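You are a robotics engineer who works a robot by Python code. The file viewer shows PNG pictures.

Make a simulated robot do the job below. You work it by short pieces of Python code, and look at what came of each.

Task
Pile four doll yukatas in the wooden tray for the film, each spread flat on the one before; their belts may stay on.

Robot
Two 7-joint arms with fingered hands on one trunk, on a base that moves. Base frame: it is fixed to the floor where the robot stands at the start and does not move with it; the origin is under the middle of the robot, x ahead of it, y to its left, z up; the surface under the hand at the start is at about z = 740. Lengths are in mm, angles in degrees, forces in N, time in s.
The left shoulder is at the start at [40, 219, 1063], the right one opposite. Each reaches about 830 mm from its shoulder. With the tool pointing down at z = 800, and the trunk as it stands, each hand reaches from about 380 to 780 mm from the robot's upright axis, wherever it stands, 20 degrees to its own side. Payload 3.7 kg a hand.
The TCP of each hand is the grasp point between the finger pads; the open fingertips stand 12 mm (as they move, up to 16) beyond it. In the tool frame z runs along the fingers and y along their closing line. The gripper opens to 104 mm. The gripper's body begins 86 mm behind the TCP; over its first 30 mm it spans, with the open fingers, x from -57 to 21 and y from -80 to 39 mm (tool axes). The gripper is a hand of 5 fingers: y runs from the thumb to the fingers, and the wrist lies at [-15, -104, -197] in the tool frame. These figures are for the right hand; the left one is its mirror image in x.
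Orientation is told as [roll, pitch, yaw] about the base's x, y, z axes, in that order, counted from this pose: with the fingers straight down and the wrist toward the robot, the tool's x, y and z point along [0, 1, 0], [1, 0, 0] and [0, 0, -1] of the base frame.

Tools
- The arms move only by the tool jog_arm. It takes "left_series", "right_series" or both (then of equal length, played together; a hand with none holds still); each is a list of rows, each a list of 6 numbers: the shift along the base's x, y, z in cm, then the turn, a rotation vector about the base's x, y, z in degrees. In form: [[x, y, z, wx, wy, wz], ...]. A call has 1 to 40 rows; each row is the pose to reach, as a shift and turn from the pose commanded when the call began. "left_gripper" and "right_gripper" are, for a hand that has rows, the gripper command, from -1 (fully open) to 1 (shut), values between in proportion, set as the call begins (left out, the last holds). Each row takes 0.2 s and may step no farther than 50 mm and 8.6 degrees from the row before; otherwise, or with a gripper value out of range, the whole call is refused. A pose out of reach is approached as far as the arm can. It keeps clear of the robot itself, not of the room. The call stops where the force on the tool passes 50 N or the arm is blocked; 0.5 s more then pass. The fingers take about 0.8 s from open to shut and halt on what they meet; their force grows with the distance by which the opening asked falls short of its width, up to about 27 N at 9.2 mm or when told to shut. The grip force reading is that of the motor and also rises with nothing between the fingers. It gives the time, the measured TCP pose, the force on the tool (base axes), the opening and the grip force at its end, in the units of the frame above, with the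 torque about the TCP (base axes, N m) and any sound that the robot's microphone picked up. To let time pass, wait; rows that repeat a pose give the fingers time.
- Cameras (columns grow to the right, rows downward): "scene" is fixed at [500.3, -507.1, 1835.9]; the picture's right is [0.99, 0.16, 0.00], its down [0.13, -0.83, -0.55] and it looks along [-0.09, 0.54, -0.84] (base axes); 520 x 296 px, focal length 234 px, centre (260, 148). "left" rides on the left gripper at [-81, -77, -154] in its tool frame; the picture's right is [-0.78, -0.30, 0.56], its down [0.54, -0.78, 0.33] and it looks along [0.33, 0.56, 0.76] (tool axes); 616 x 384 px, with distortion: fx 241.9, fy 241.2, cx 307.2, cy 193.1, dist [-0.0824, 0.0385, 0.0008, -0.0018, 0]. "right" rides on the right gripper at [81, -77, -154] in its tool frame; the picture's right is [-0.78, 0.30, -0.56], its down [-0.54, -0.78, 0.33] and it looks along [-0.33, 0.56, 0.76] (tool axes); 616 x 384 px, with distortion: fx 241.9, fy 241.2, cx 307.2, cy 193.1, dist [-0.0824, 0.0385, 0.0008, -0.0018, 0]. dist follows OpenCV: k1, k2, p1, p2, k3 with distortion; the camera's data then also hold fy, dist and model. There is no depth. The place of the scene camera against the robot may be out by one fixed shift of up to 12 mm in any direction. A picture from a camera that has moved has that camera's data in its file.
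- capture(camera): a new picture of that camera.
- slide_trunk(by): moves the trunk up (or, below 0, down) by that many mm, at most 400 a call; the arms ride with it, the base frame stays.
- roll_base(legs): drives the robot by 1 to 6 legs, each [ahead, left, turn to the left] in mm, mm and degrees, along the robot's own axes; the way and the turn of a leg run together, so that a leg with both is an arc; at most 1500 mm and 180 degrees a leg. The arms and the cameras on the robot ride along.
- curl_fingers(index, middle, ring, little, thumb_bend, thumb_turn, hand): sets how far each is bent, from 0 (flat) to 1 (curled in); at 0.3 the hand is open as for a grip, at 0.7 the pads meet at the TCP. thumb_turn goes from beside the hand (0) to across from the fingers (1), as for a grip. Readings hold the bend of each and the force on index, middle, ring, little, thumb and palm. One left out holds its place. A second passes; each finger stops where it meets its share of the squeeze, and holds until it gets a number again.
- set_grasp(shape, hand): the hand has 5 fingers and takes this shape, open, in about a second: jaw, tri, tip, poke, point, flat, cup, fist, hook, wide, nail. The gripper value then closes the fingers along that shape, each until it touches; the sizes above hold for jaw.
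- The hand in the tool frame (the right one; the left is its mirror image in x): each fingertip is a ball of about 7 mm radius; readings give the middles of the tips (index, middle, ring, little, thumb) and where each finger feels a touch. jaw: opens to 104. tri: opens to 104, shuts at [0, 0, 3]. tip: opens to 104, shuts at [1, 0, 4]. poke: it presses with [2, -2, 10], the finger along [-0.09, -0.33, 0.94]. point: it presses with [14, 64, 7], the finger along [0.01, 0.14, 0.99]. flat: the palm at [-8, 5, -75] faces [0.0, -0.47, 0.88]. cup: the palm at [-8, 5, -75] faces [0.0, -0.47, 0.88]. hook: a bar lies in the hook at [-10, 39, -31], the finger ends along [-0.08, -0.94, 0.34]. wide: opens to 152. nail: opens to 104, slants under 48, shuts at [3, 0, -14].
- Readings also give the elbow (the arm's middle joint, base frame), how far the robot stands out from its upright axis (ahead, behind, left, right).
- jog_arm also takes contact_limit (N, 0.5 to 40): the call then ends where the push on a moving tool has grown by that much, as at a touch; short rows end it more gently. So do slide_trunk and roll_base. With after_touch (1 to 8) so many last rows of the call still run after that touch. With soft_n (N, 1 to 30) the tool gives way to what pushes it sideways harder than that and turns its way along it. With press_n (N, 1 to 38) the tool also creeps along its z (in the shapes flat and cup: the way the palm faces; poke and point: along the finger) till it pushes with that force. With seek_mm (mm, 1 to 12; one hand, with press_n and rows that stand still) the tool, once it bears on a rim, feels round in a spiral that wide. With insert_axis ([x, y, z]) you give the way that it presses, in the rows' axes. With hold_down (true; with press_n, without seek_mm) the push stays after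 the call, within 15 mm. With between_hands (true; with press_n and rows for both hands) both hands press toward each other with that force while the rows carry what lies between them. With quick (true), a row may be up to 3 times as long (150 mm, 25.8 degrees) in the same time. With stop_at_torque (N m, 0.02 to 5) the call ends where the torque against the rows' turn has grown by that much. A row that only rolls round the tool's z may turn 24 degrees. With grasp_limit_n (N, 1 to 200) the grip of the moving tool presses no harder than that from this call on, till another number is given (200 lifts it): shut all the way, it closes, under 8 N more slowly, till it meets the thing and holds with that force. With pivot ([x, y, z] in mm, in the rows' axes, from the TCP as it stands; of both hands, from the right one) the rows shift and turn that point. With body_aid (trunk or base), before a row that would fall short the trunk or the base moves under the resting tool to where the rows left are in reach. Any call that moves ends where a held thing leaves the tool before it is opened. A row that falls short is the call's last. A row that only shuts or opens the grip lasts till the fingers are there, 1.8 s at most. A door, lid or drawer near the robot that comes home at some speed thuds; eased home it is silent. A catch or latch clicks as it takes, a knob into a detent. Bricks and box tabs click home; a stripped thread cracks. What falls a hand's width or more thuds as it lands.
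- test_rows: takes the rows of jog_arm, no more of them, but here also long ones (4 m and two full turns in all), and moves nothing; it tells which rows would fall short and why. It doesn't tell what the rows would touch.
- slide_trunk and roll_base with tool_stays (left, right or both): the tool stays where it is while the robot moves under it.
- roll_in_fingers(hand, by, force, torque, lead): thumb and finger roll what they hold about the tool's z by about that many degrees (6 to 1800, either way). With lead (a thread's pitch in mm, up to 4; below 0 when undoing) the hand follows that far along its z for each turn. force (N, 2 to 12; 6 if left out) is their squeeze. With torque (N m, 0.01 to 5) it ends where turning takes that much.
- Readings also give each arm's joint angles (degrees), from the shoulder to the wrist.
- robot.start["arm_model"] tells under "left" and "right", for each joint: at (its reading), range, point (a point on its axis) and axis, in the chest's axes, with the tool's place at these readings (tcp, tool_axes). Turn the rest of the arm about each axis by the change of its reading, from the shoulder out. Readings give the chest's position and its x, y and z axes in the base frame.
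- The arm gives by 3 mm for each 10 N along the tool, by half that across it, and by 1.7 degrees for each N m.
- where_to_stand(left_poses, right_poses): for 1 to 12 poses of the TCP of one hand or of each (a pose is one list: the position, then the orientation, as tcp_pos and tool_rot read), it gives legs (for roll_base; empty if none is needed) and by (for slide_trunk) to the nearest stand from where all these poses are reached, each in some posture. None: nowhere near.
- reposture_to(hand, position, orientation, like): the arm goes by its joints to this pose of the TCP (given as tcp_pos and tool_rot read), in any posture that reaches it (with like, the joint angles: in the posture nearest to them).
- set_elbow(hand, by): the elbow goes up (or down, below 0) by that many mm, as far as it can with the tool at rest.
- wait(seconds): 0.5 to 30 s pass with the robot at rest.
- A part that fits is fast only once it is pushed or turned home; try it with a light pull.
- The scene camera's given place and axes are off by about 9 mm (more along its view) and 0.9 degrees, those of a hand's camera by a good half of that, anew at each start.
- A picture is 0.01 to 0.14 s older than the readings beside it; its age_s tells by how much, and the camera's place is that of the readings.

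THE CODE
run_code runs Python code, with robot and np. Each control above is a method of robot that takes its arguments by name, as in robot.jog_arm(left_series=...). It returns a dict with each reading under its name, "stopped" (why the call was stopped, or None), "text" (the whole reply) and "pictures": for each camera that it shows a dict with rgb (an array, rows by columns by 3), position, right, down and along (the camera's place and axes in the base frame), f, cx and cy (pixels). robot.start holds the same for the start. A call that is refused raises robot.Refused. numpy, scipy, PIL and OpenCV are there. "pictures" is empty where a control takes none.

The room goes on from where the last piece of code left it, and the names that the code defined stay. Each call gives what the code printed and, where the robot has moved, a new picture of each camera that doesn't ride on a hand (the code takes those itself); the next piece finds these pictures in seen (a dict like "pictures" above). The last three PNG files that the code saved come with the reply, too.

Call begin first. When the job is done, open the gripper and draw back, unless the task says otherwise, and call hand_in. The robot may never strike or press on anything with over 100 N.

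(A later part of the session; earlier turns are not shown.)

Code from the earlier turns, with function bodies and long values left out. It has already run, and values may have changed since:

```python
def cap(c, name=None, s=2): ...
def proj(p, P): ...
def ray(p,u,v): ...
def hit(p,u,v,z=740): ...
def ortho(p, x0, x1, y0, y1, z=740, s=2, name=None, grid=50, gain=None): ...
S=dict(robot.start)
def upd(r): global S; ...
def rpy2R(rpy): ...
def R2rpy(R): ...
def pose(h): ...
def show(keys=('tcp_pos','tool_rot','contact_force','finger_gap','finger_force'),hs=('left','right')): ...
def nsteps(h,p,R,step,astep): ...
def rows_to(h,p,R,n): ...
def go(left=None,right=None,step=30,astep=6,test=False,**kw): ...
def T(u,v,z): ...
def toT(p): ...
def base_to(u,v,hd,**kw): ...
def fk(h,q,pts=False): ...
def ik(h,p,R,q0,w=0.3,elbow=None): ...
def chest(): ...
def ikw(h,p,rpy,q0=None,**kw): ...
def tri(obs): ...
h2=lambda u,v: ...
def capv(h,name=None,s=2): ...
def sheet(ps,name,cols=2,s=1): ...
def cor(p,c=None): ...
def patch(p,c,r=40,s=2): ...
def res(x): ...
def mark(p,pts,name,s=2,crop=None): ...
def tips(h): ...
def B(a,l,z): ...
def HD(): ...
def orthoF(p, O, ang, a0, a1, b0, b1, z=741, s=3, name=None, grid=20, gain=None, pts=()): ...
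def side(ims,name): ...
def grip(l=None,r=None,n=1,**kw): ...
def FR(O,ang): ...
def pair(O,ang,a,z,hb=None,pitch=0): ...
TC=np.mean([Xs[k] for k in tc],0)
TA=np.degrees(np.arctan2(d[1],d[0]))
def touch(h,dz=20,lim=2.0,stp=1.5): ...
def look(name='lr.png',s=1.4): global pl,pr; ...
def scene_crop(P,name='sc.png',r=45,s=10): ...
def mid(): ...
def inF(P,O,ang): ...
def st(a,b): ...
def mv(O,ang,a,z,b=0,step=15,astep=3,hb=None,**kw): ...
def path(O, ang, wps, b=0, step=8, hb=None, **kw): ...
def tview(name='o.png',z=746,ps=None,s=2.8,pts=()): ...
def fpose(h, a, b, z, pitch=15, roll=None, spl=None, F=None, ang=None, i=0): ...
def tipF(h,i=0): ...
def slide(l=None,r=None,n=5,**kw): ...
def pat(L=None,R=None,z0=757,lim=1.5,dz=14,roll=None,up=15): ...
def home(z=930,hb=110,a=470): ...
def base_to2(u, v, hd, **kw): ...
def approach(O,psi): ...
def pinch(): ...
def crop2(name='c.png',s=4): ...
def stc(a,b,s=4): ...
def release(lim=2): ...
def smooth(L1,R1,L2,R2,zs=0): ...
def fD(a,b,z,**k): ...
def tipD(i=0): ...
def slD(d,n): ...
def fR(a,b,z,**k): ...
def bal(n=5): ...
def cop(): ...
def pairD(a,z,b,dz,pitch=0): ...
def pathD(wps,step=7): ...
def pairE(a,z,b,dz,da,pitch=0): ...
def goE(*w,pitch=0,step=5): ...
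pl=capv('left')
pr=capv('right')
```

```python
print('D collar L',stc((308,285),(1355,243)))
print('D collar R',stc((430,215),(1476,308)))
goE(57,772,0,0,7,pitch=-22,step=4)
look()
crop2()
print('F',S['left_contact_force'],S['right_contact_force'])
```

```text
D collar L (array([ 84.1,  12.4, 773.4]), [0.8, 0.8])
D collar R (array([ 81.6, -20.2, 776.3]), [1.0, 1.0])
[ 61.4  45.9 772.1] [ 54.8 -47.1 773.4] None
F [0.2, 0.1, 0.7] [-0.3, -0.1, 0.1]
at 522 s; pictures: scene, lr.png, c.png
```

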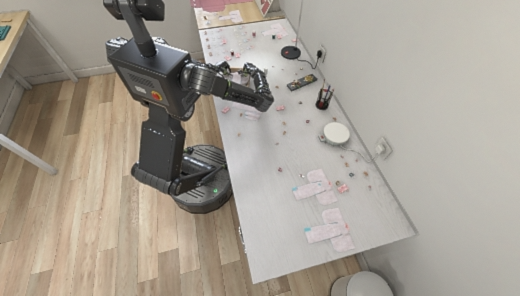

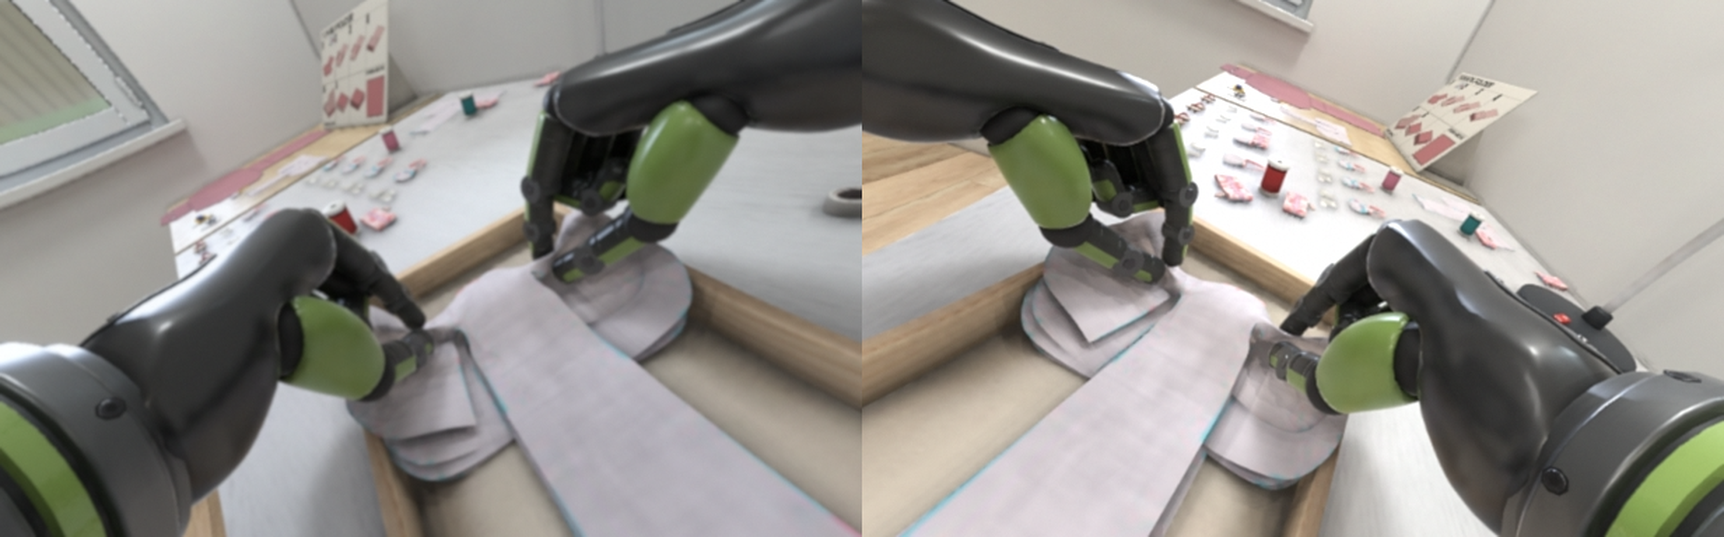

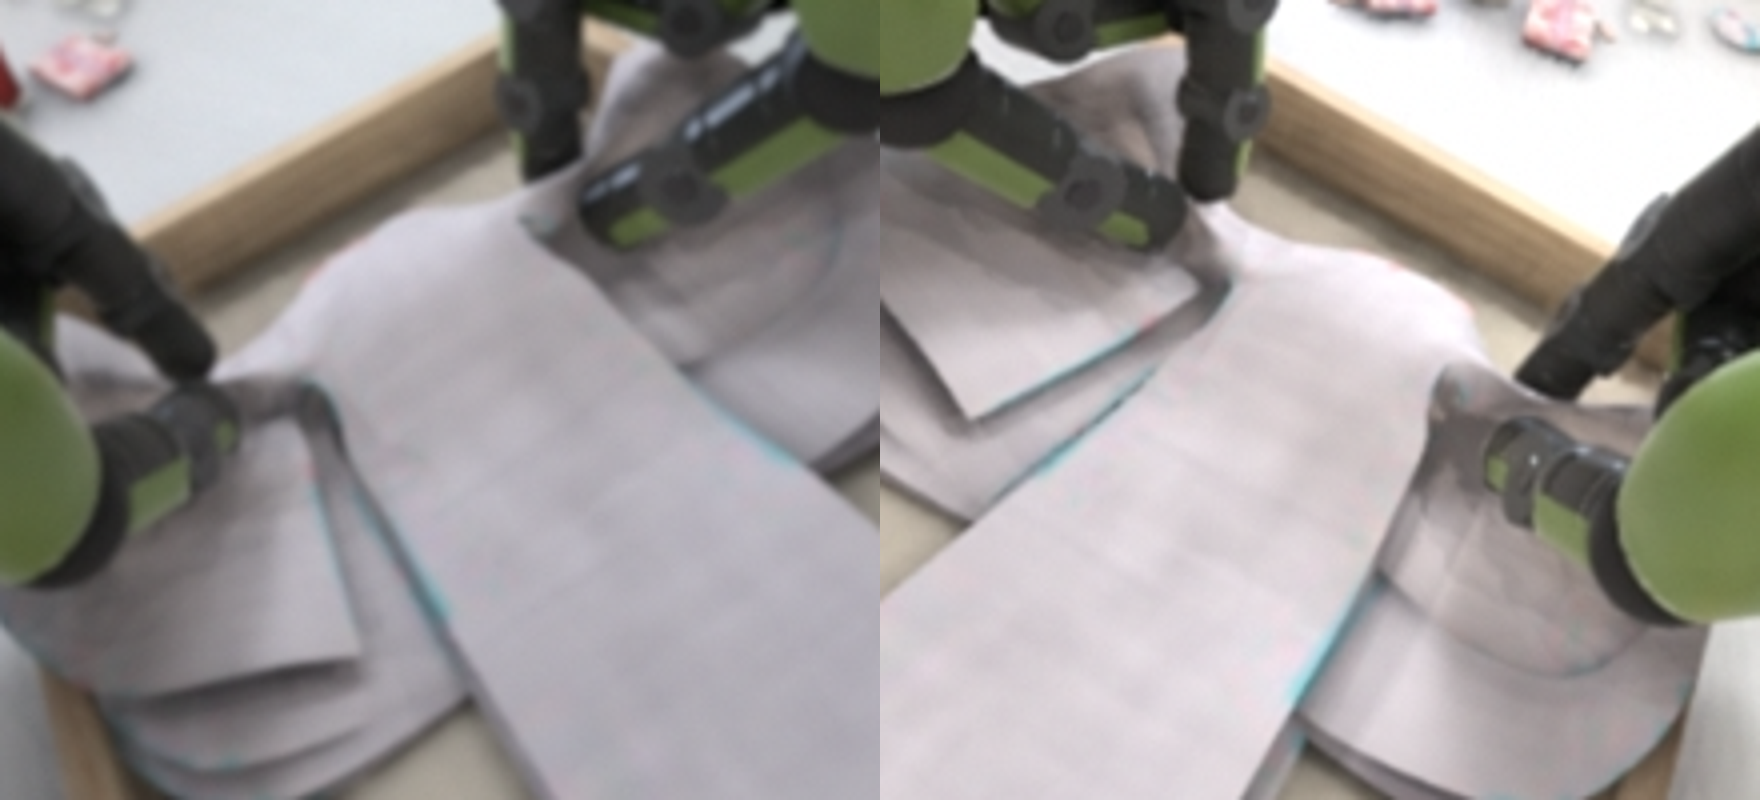

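```python
goE(56,768,0,0,7,pitch=0,step=4)
look()
crop2()
tview(z=753)
print('F',S['left_contact_force'],S['right_contact_force'])
```

```text
[ 59.5  47.8 768.5] [ 49.9 -46.6 768.1] None
F [0.3, -0.2, 0.5] [-0.9, 0.2, 1.8]
at 524 s; pictures: scene, lr.png, c.png, o.png
```

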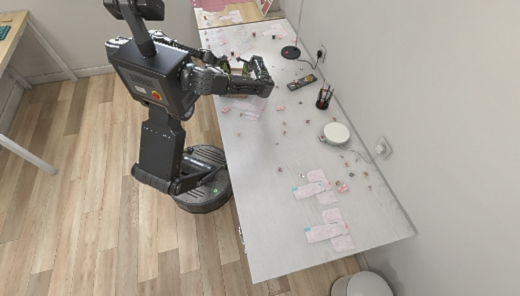

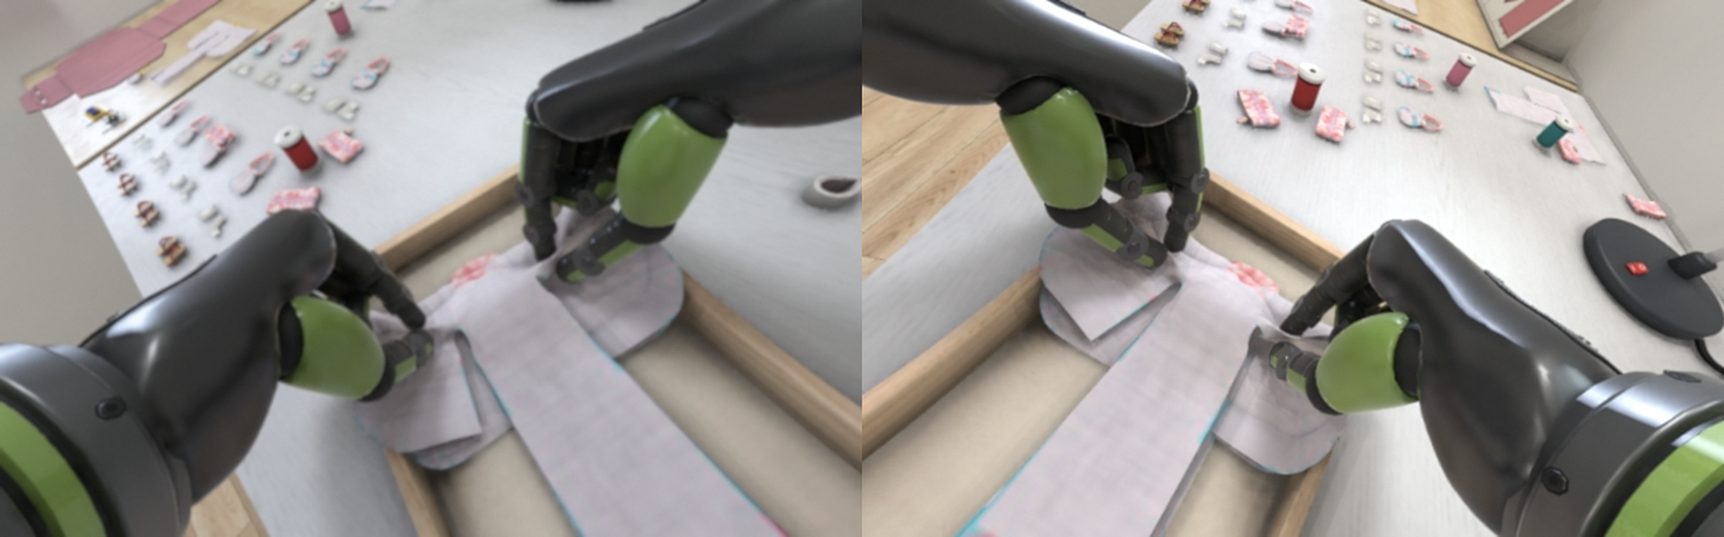

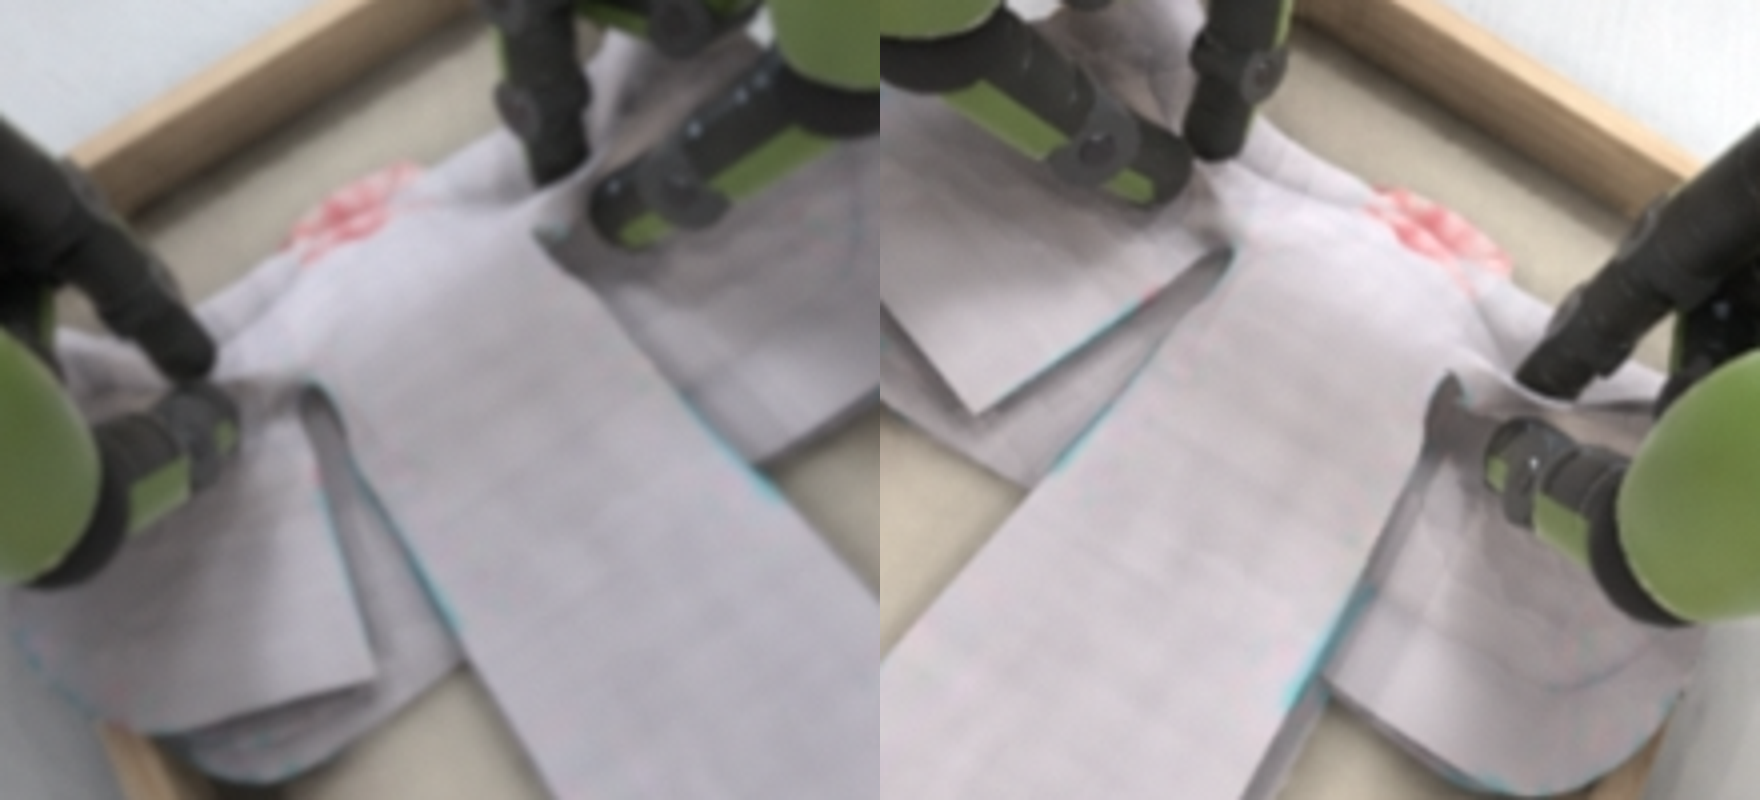

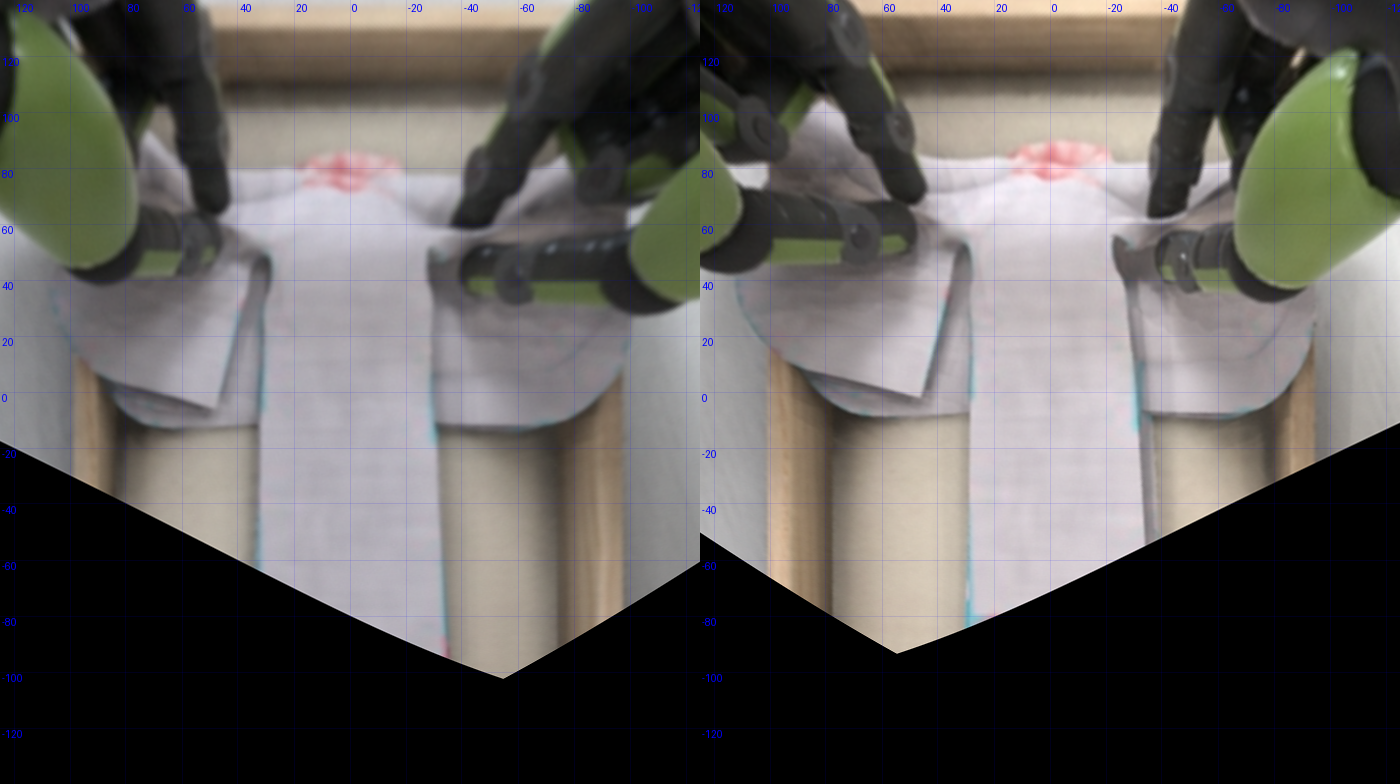

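```python
print(S['left_finger forces'],S['right_finger forces'])
goE(58.5,768.5,-0.5,0,6,pitch=0,step=3)
print('F',S['left_contact_force'],S['right_contact_force'])
release()
look()
crop2()
```

```text
[0.0, 0.0, 0.0, 0.0, 0.0, 0.0] [0.1, 0.0, 0.0, 0.0, 0.1, 0.1]
[ 61.5  46.9 768.7] [ 57.3 -46.4 768.3] None
F [-0.5, -0.5, -0.4] [0.3, 0.1, 0.2]
left stopped in row 13 (left hand): the force on the tool changed by as much as was asked; the commanded pose now lies on the row's line, as far along as the tool got [94.1, 712.0, 757.9] [-0.4, 0.2, 1.5] [0.0, 0.1, 0.0, 0.0, 0.0, 0.1] tipz [756.9 757.5]
right stopped in row 12 (right hand): the force on the tool changed by as much as was asked; the commanded pose now lies on the row's line, as far along as the tool got [188.3, 715.0, 758.9] [0.4, 0.0, 1.9] [0.0, 0.0, 0.0, 0.0, 0.0, 0.1] tipz [755.7 755.7]
t 533.3 stopped None base [-72.2, 198.0, 75.5]
  left {'tcp_pos': [93.9, 713.5, 759.5], 'tool_rot': [-19.9, 0.1, 84.9], 'contact_force': [0.3, 0.8, 3.6], 'finger_gap': 33.6, 'finger_force': 0.1, 'finger forces': [0.0, 0.0, 0.0, 0.0, 0.1, 0.1]}
  right {'tcp_pos': [187.4, 713.9, 760.4], 'tool_rot': [20.3, 0.2, 104.8], 'contact_force': [-0.6, -0.7, 2.7], 'finger_gap': 33.5, 'finger_force': 0.0, 'finger forces': [0.1, 0.0, 0.1, 0.1, 0.1, 0.1]}
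at 533 s; pictures: scene, lr.png, c.png
```

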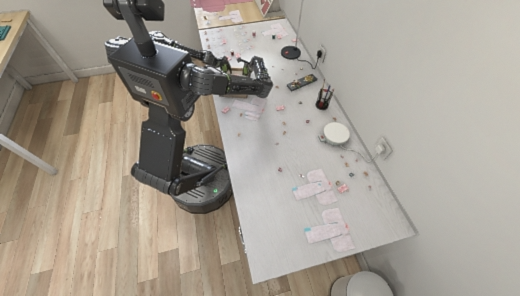

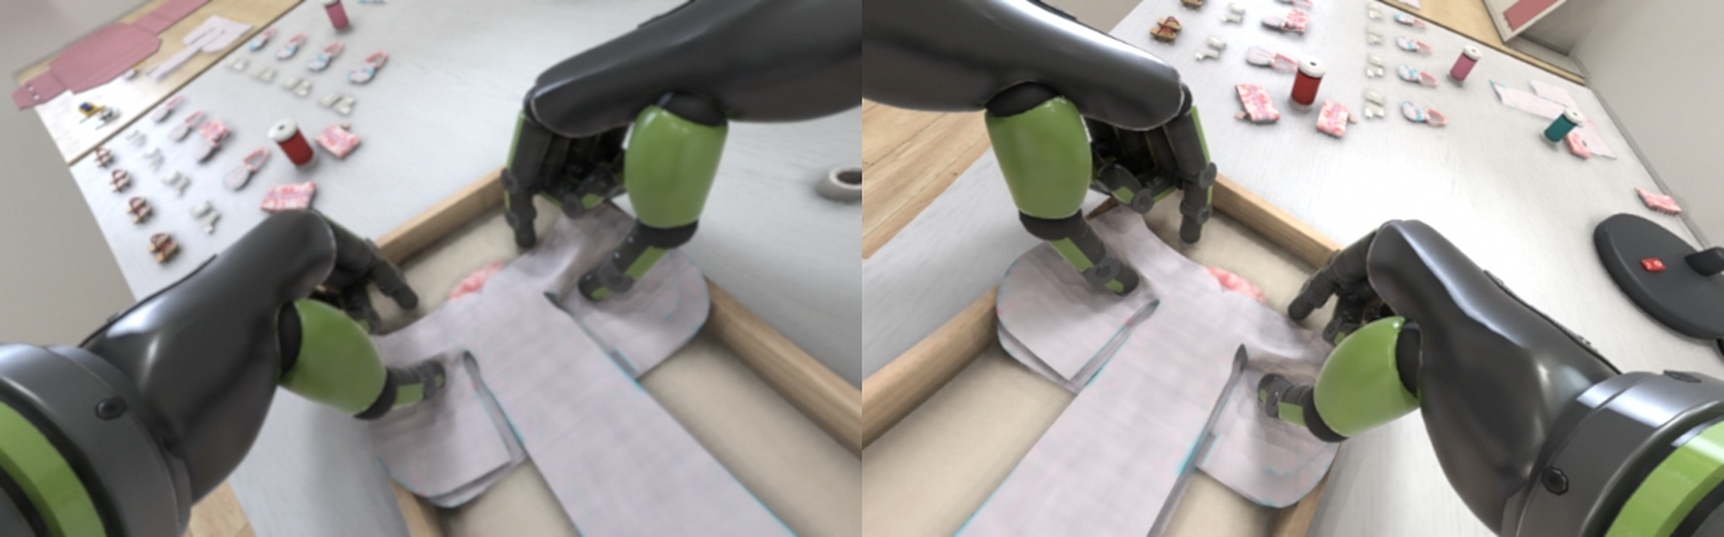

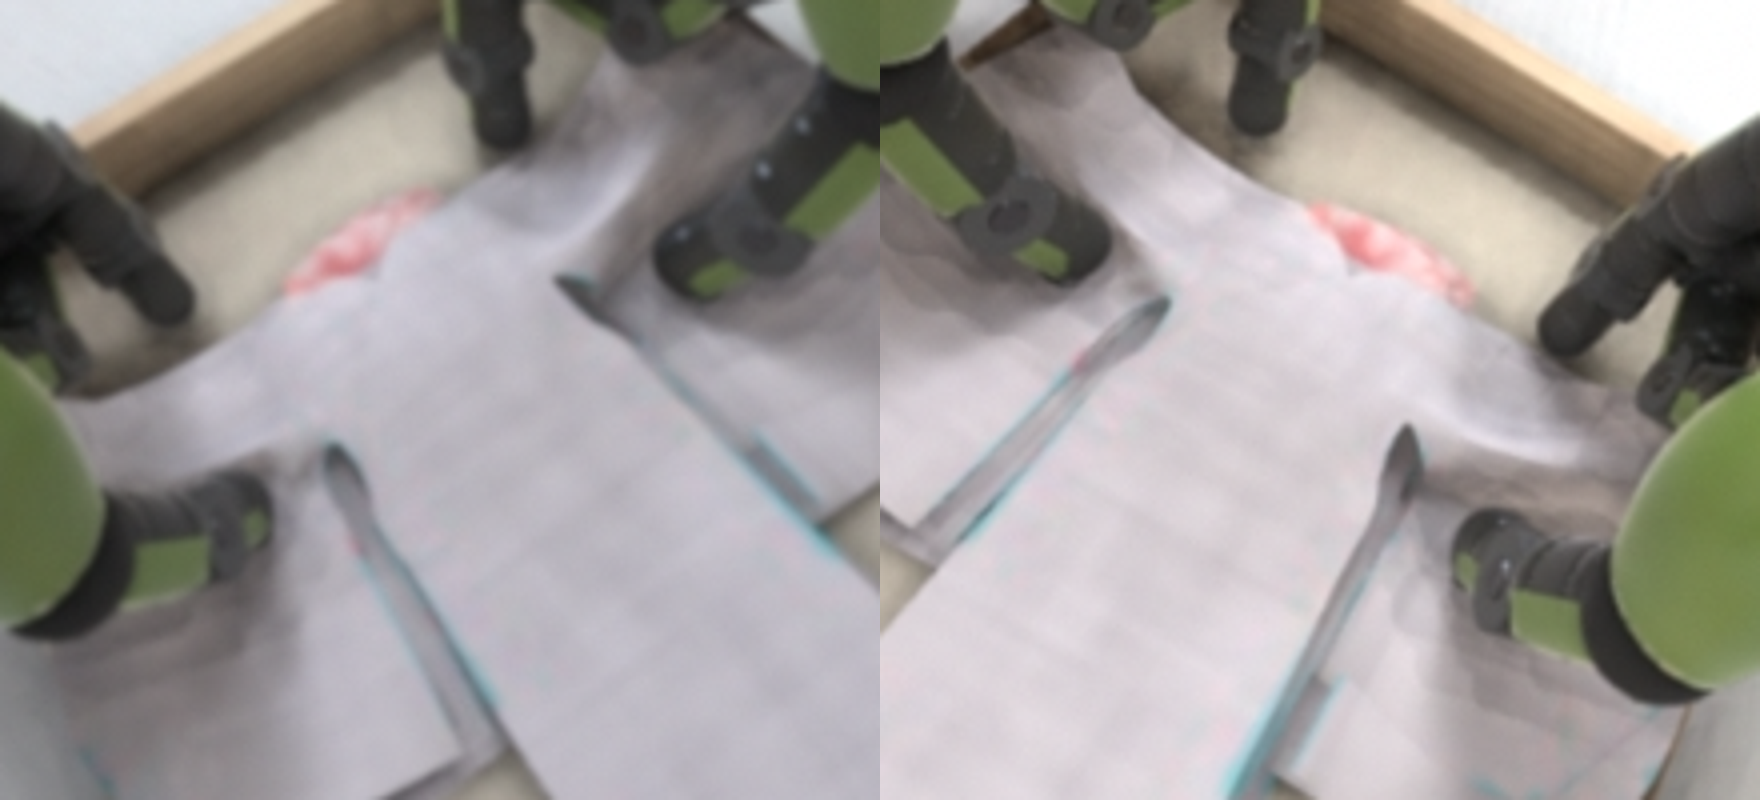

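```python
slide((0,0,28),(0,0,28),n=5)
mv(TC,TA,30,850,hb=75,step=20,astep=5)
look()
tview(z=751)
```

```text
[ 84.1  43.2 775.2] [ 81.1 -41.3 776.9] [-0.8, -0.1, -0.3] [-0.7, -0.3, 0.9] None
!! left err [1.5 3.  0.6] None
!! right err [-0.8 -2.7  1.2] None
at 536 s; pictures: scene, lr.png, o.png
```

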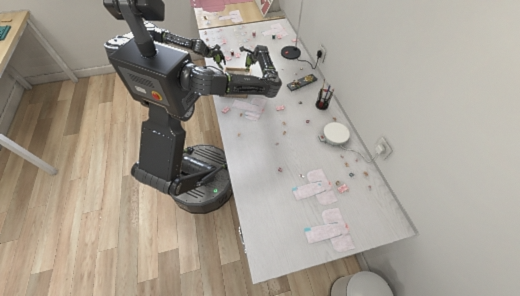

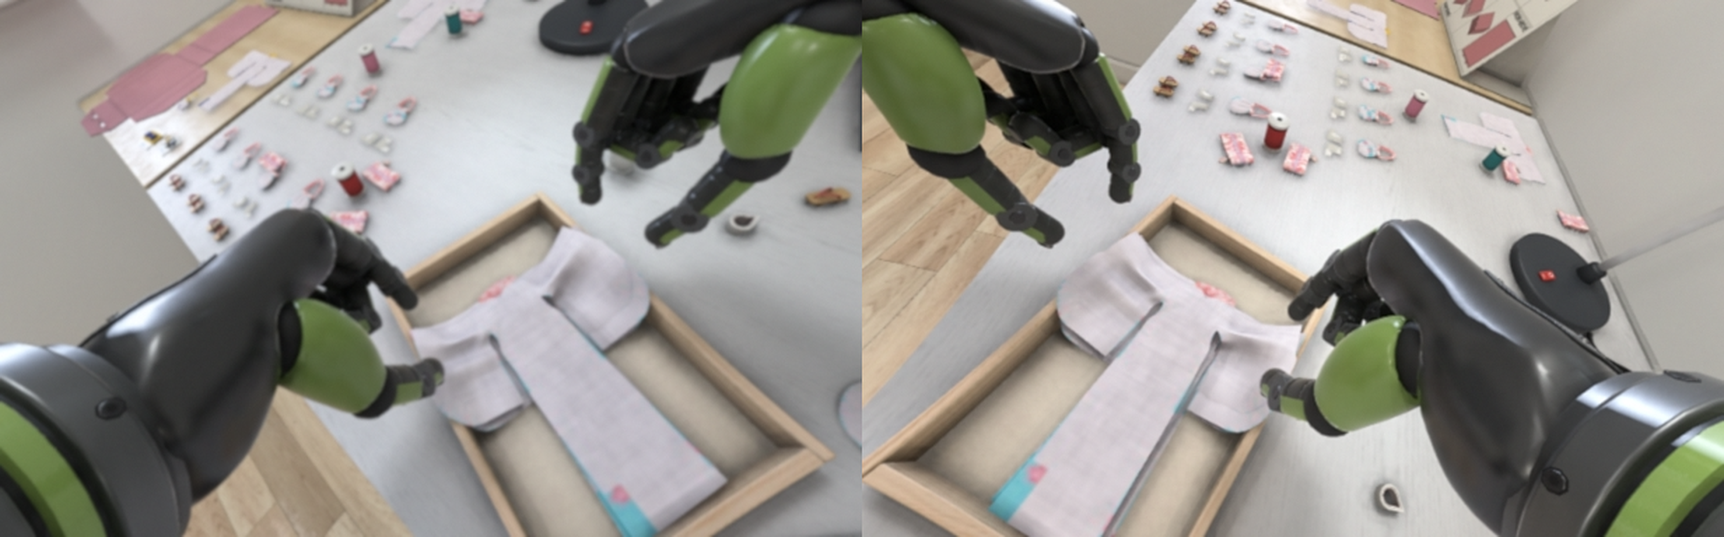

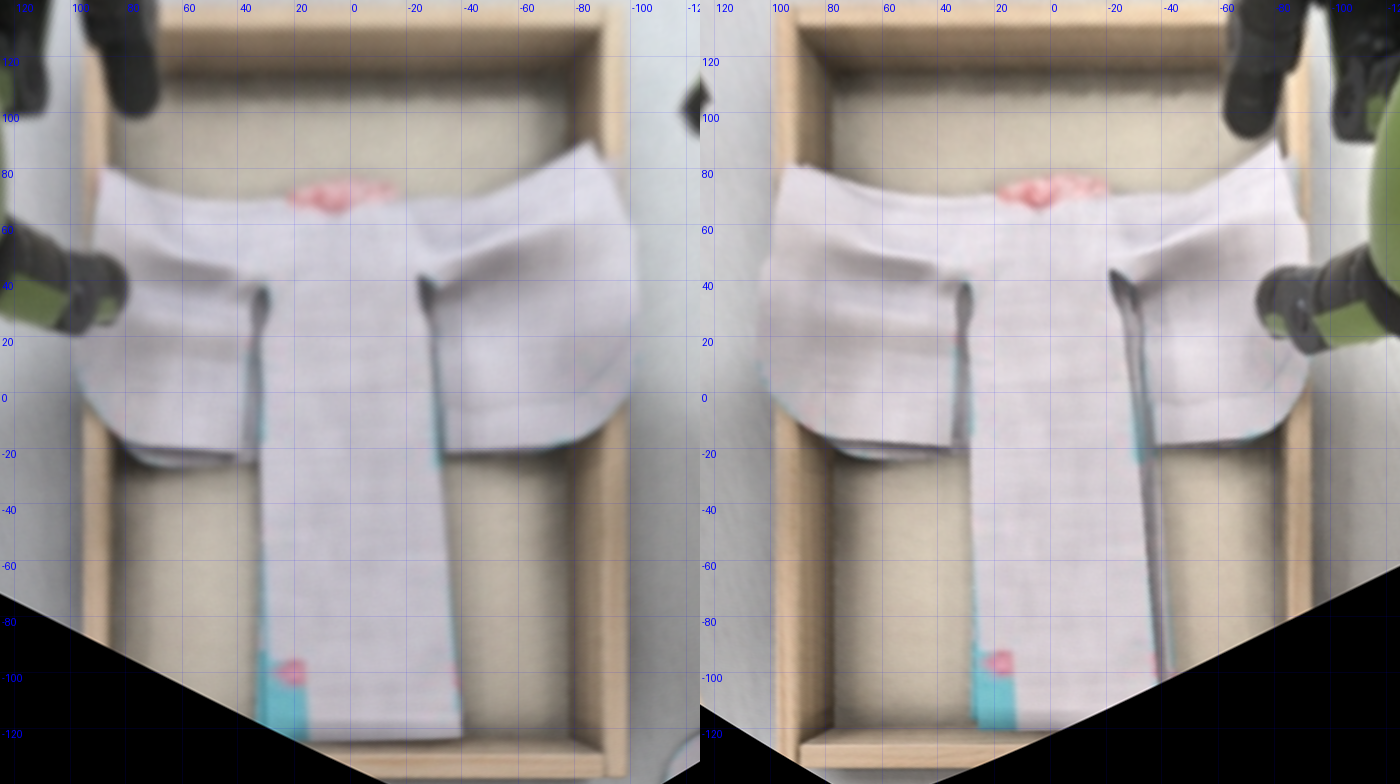

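```python
L1=(46,45); R1=(48,-44)
go(left=fpose('left',*L1,790),right=fpose('right',*R1,790),step=20,astep=5)
go(left=fpose('left',*L1,770),right=fpose('right',*R1,770),step=8)
look(); crop2()
print(tipF('left'),tipF('right'),S['left_finger_gap'],S['right_finger_gap'])
```

```text
!! left err [-0.5 -3.5 -0.9] None
!! right err [ 1.8  0.5 -2.9] None
[ 47.2  44.9 769. ] [ 48.3 -45.9 767. ] 32.2 29.3
at 539 s; pictures: scene, lr.png, c.png
```

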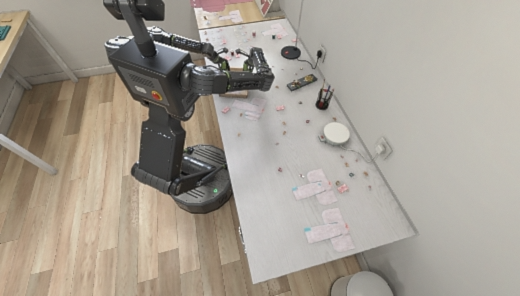

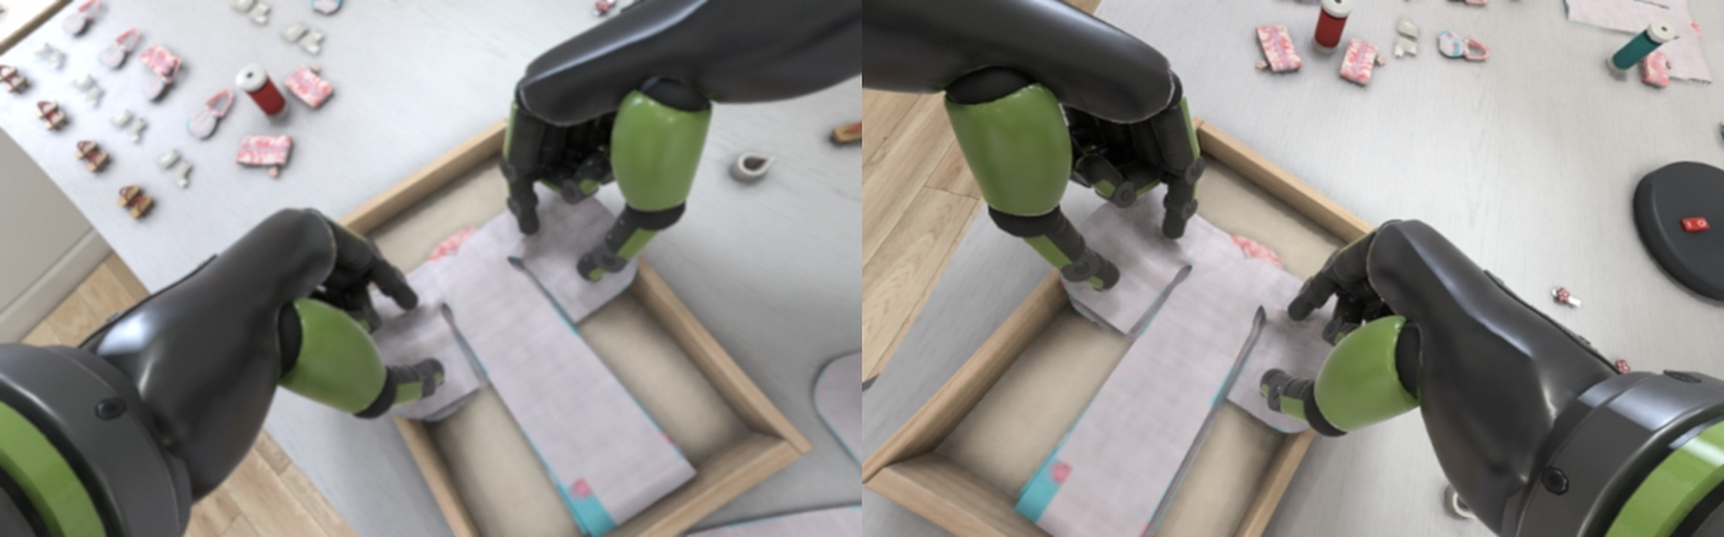

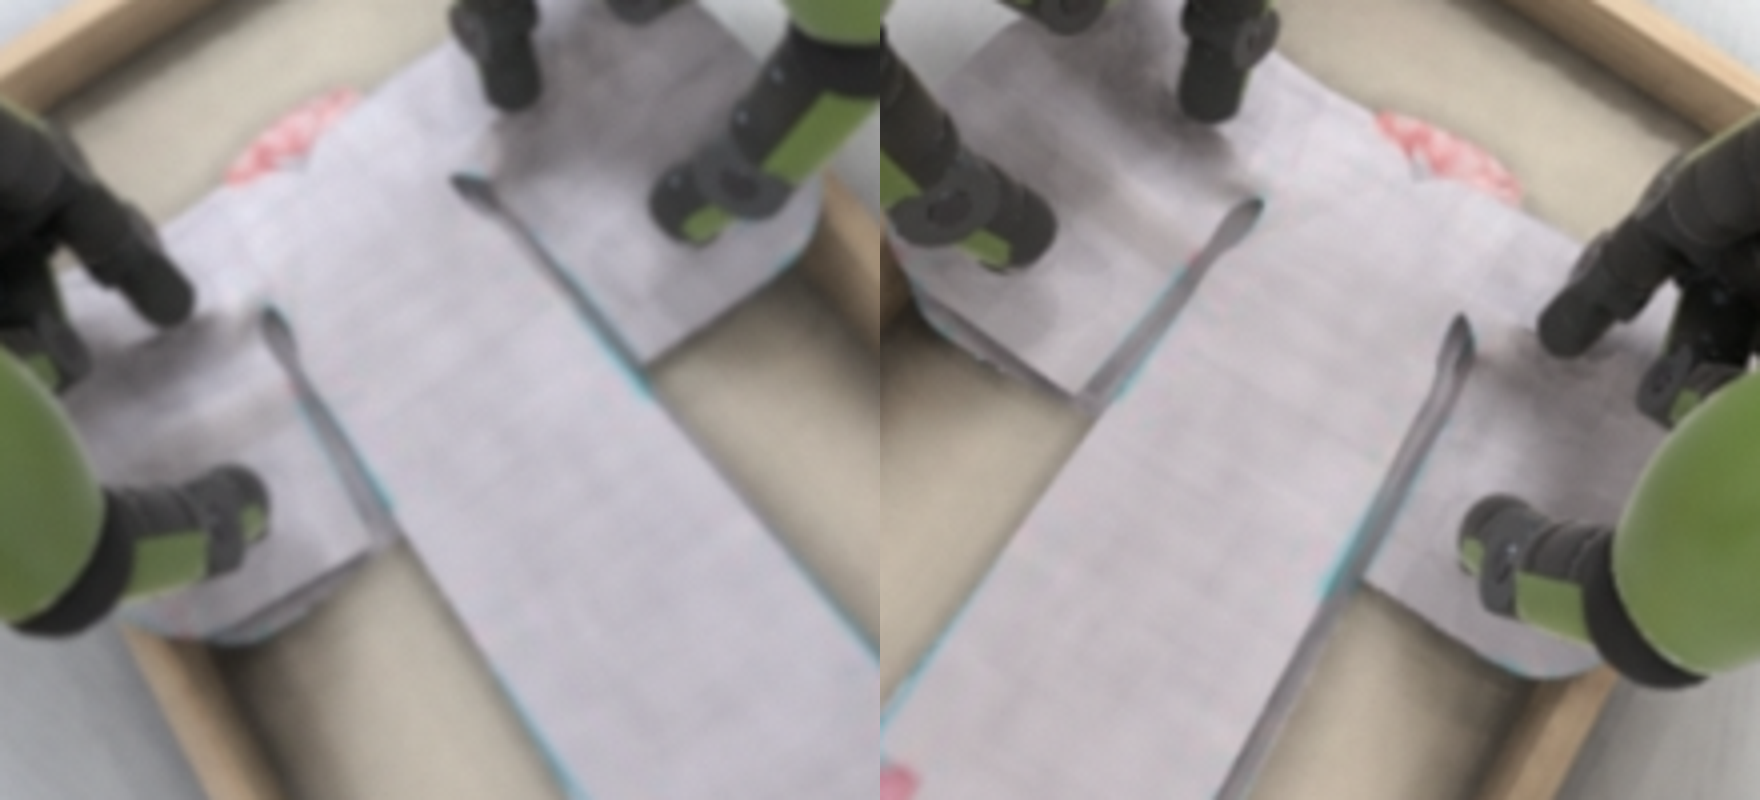

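```python
go(left=fpose('left',*L1,757),right=fpose('right',*R1,757),step=2)
touch('left',dz=12,lim=2.5,stp=1); touch('right',dz=12,lim=2.5,stp=1); print(tipF('left'),tipF('right'))
look(); a0=(pl,pr)
slide((8,0,0),(8,0,0),n=6)
look()
side([orthoF(p,TC,TA,-140,140,-125,125,z=751,s=1.9) for p in (a0[0],pl,a0[1],pr)],'o.png')
```

```text
!! left err [ 1.6 -1.6  2.6] None
left stopped in row 12 (left hand): the force on the tool changed by as much as was asked; the commanded pose now lies on the row's line, as far along as the tool got [94.0, 675.6, 767.5] [0.3, 0.0, 1.4] [0.0, 0.1, 0.0, 0.0, 0.0, 0.0] tipz [757.9 770.7]
right stopped in row 11 (right hand): the force on the tool changed by as much as was asked; the commanded pose now lies on the row's line, as far along as the tool got [191.9, 687.5, 765.0] [0.7, -0.5, 1.9] [0.0, 0.0, 0.0, 0.0, 0.0, 0.0] tipz [754.8 769. ]
[ 46.   44.5 751.1] [ 48.2 -43.6 747.8]
[ 52.8  45.  750.3] [ 56.3 -42.8 750.2] [-0.7, -0.2, 1.2] [0.7, -0.3, 1.2] None
at 548 s; pictures: scene, lr.png, o.png
```

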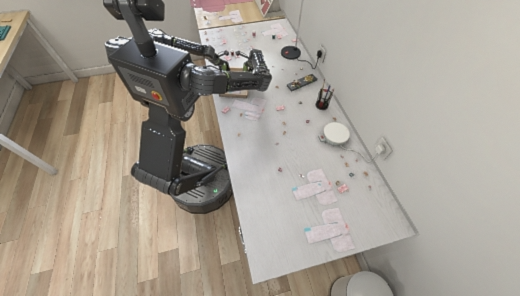

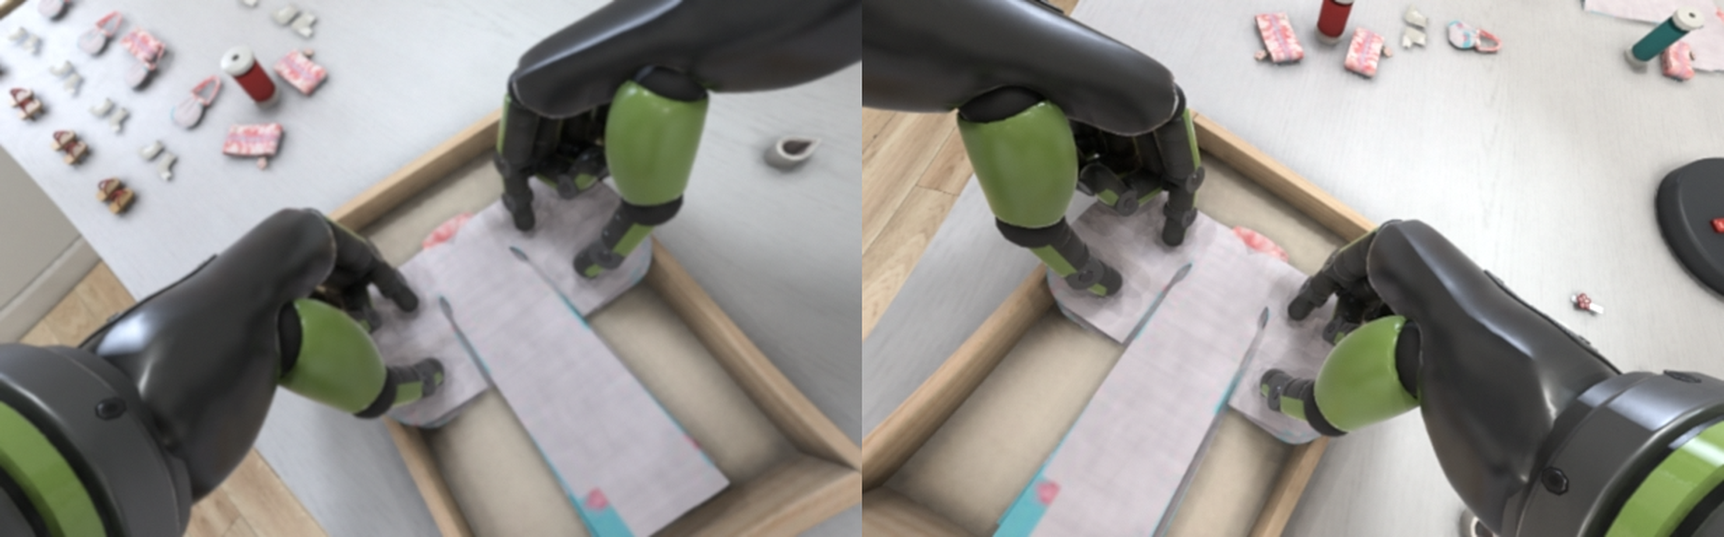

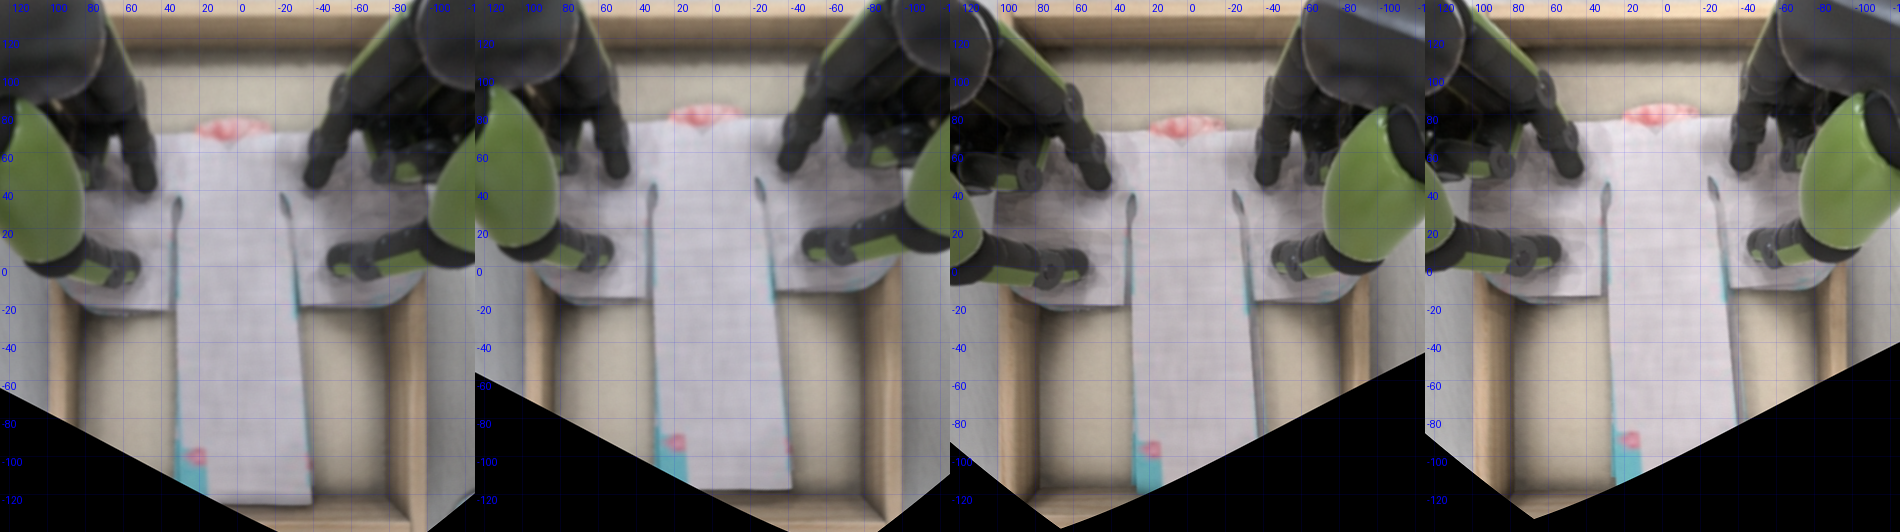

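```python
slide((15,-2,0),(11,-2,0),n=10)
look(); tview(z=751,s=2.4)
```

```text
[ 69.1  42.8 750.5] [ 67.9 -46.8 750.5] [0.0, -0.3, -0.2] [-1.3, -1.4, 1.8] None
at 551 s; pictures: scene, lr.png, o.png
```

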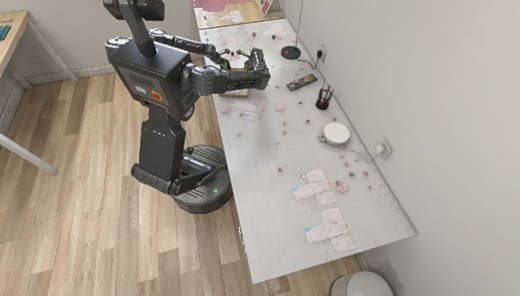

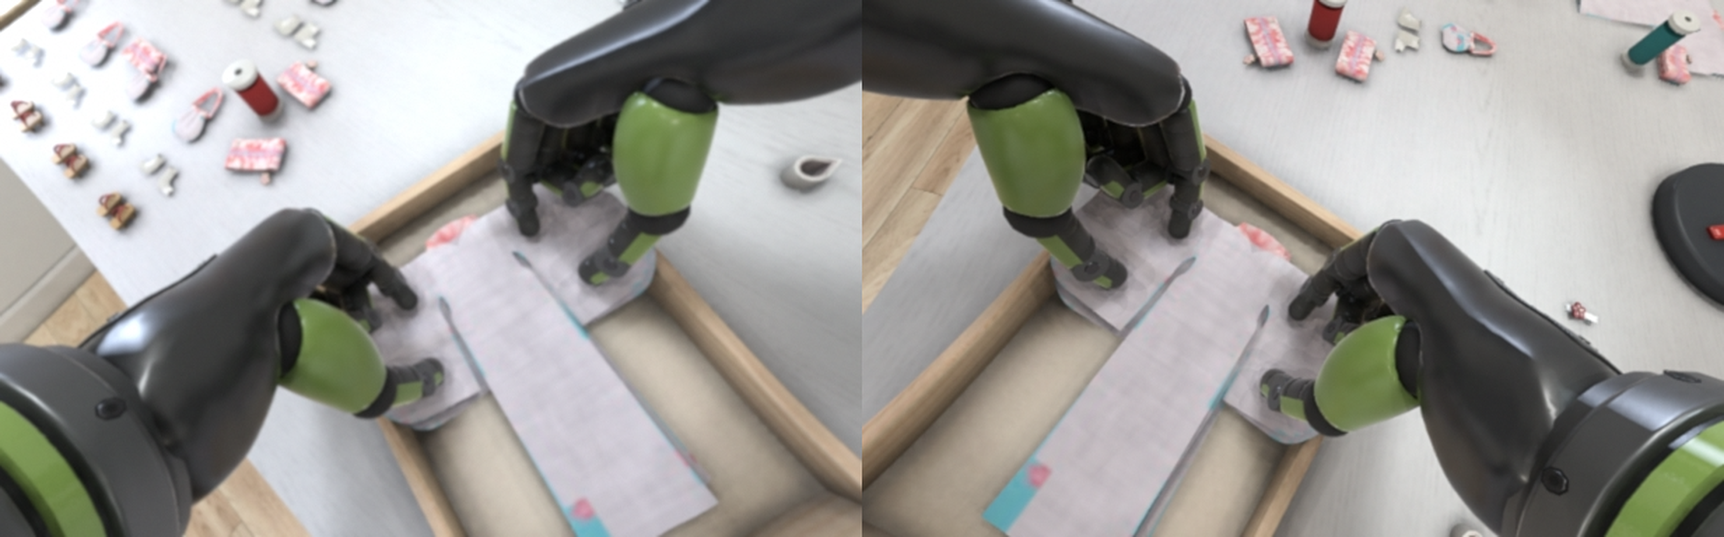

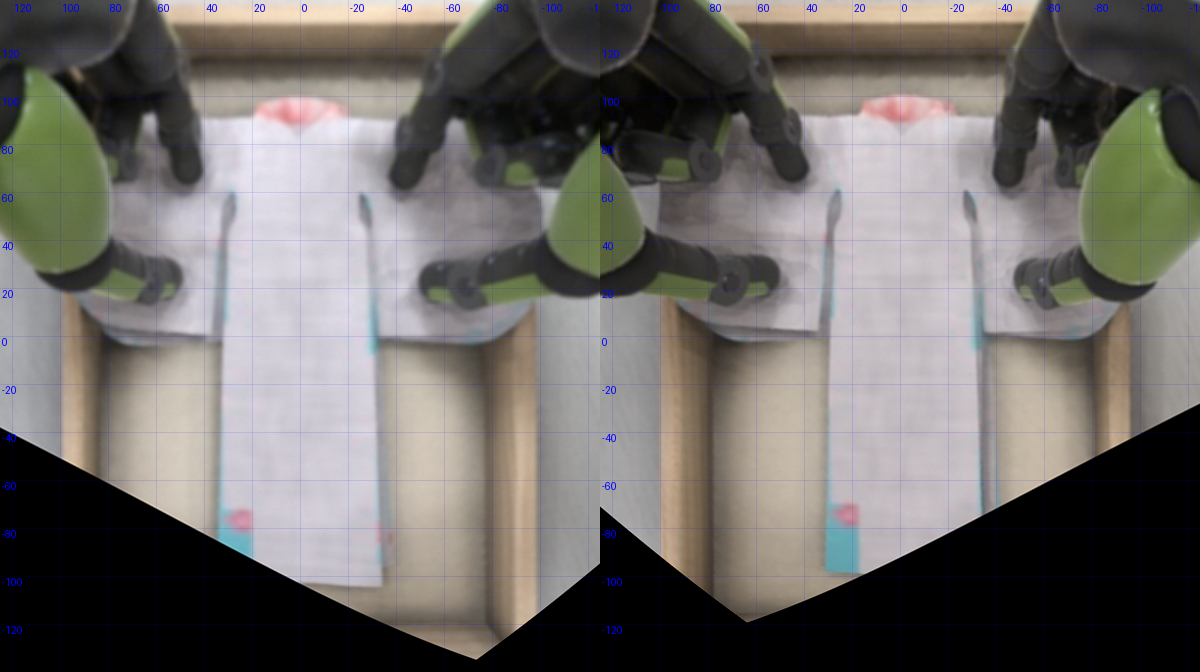

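```python
slide((0,0,24),(0,0,24),n=5)
mv(TC,TA,30,850,hb=75,step=20,astep=5)
look(); tview(z=751)
```

```text
[ 69.6  43.6 773.6] [ 67.7 -46.  770.7] [-0.5, 0.3, -0.3] [0.2, -1.0, -0.3] None
at 553 s; pictures: scene, lr.png, o.png
```

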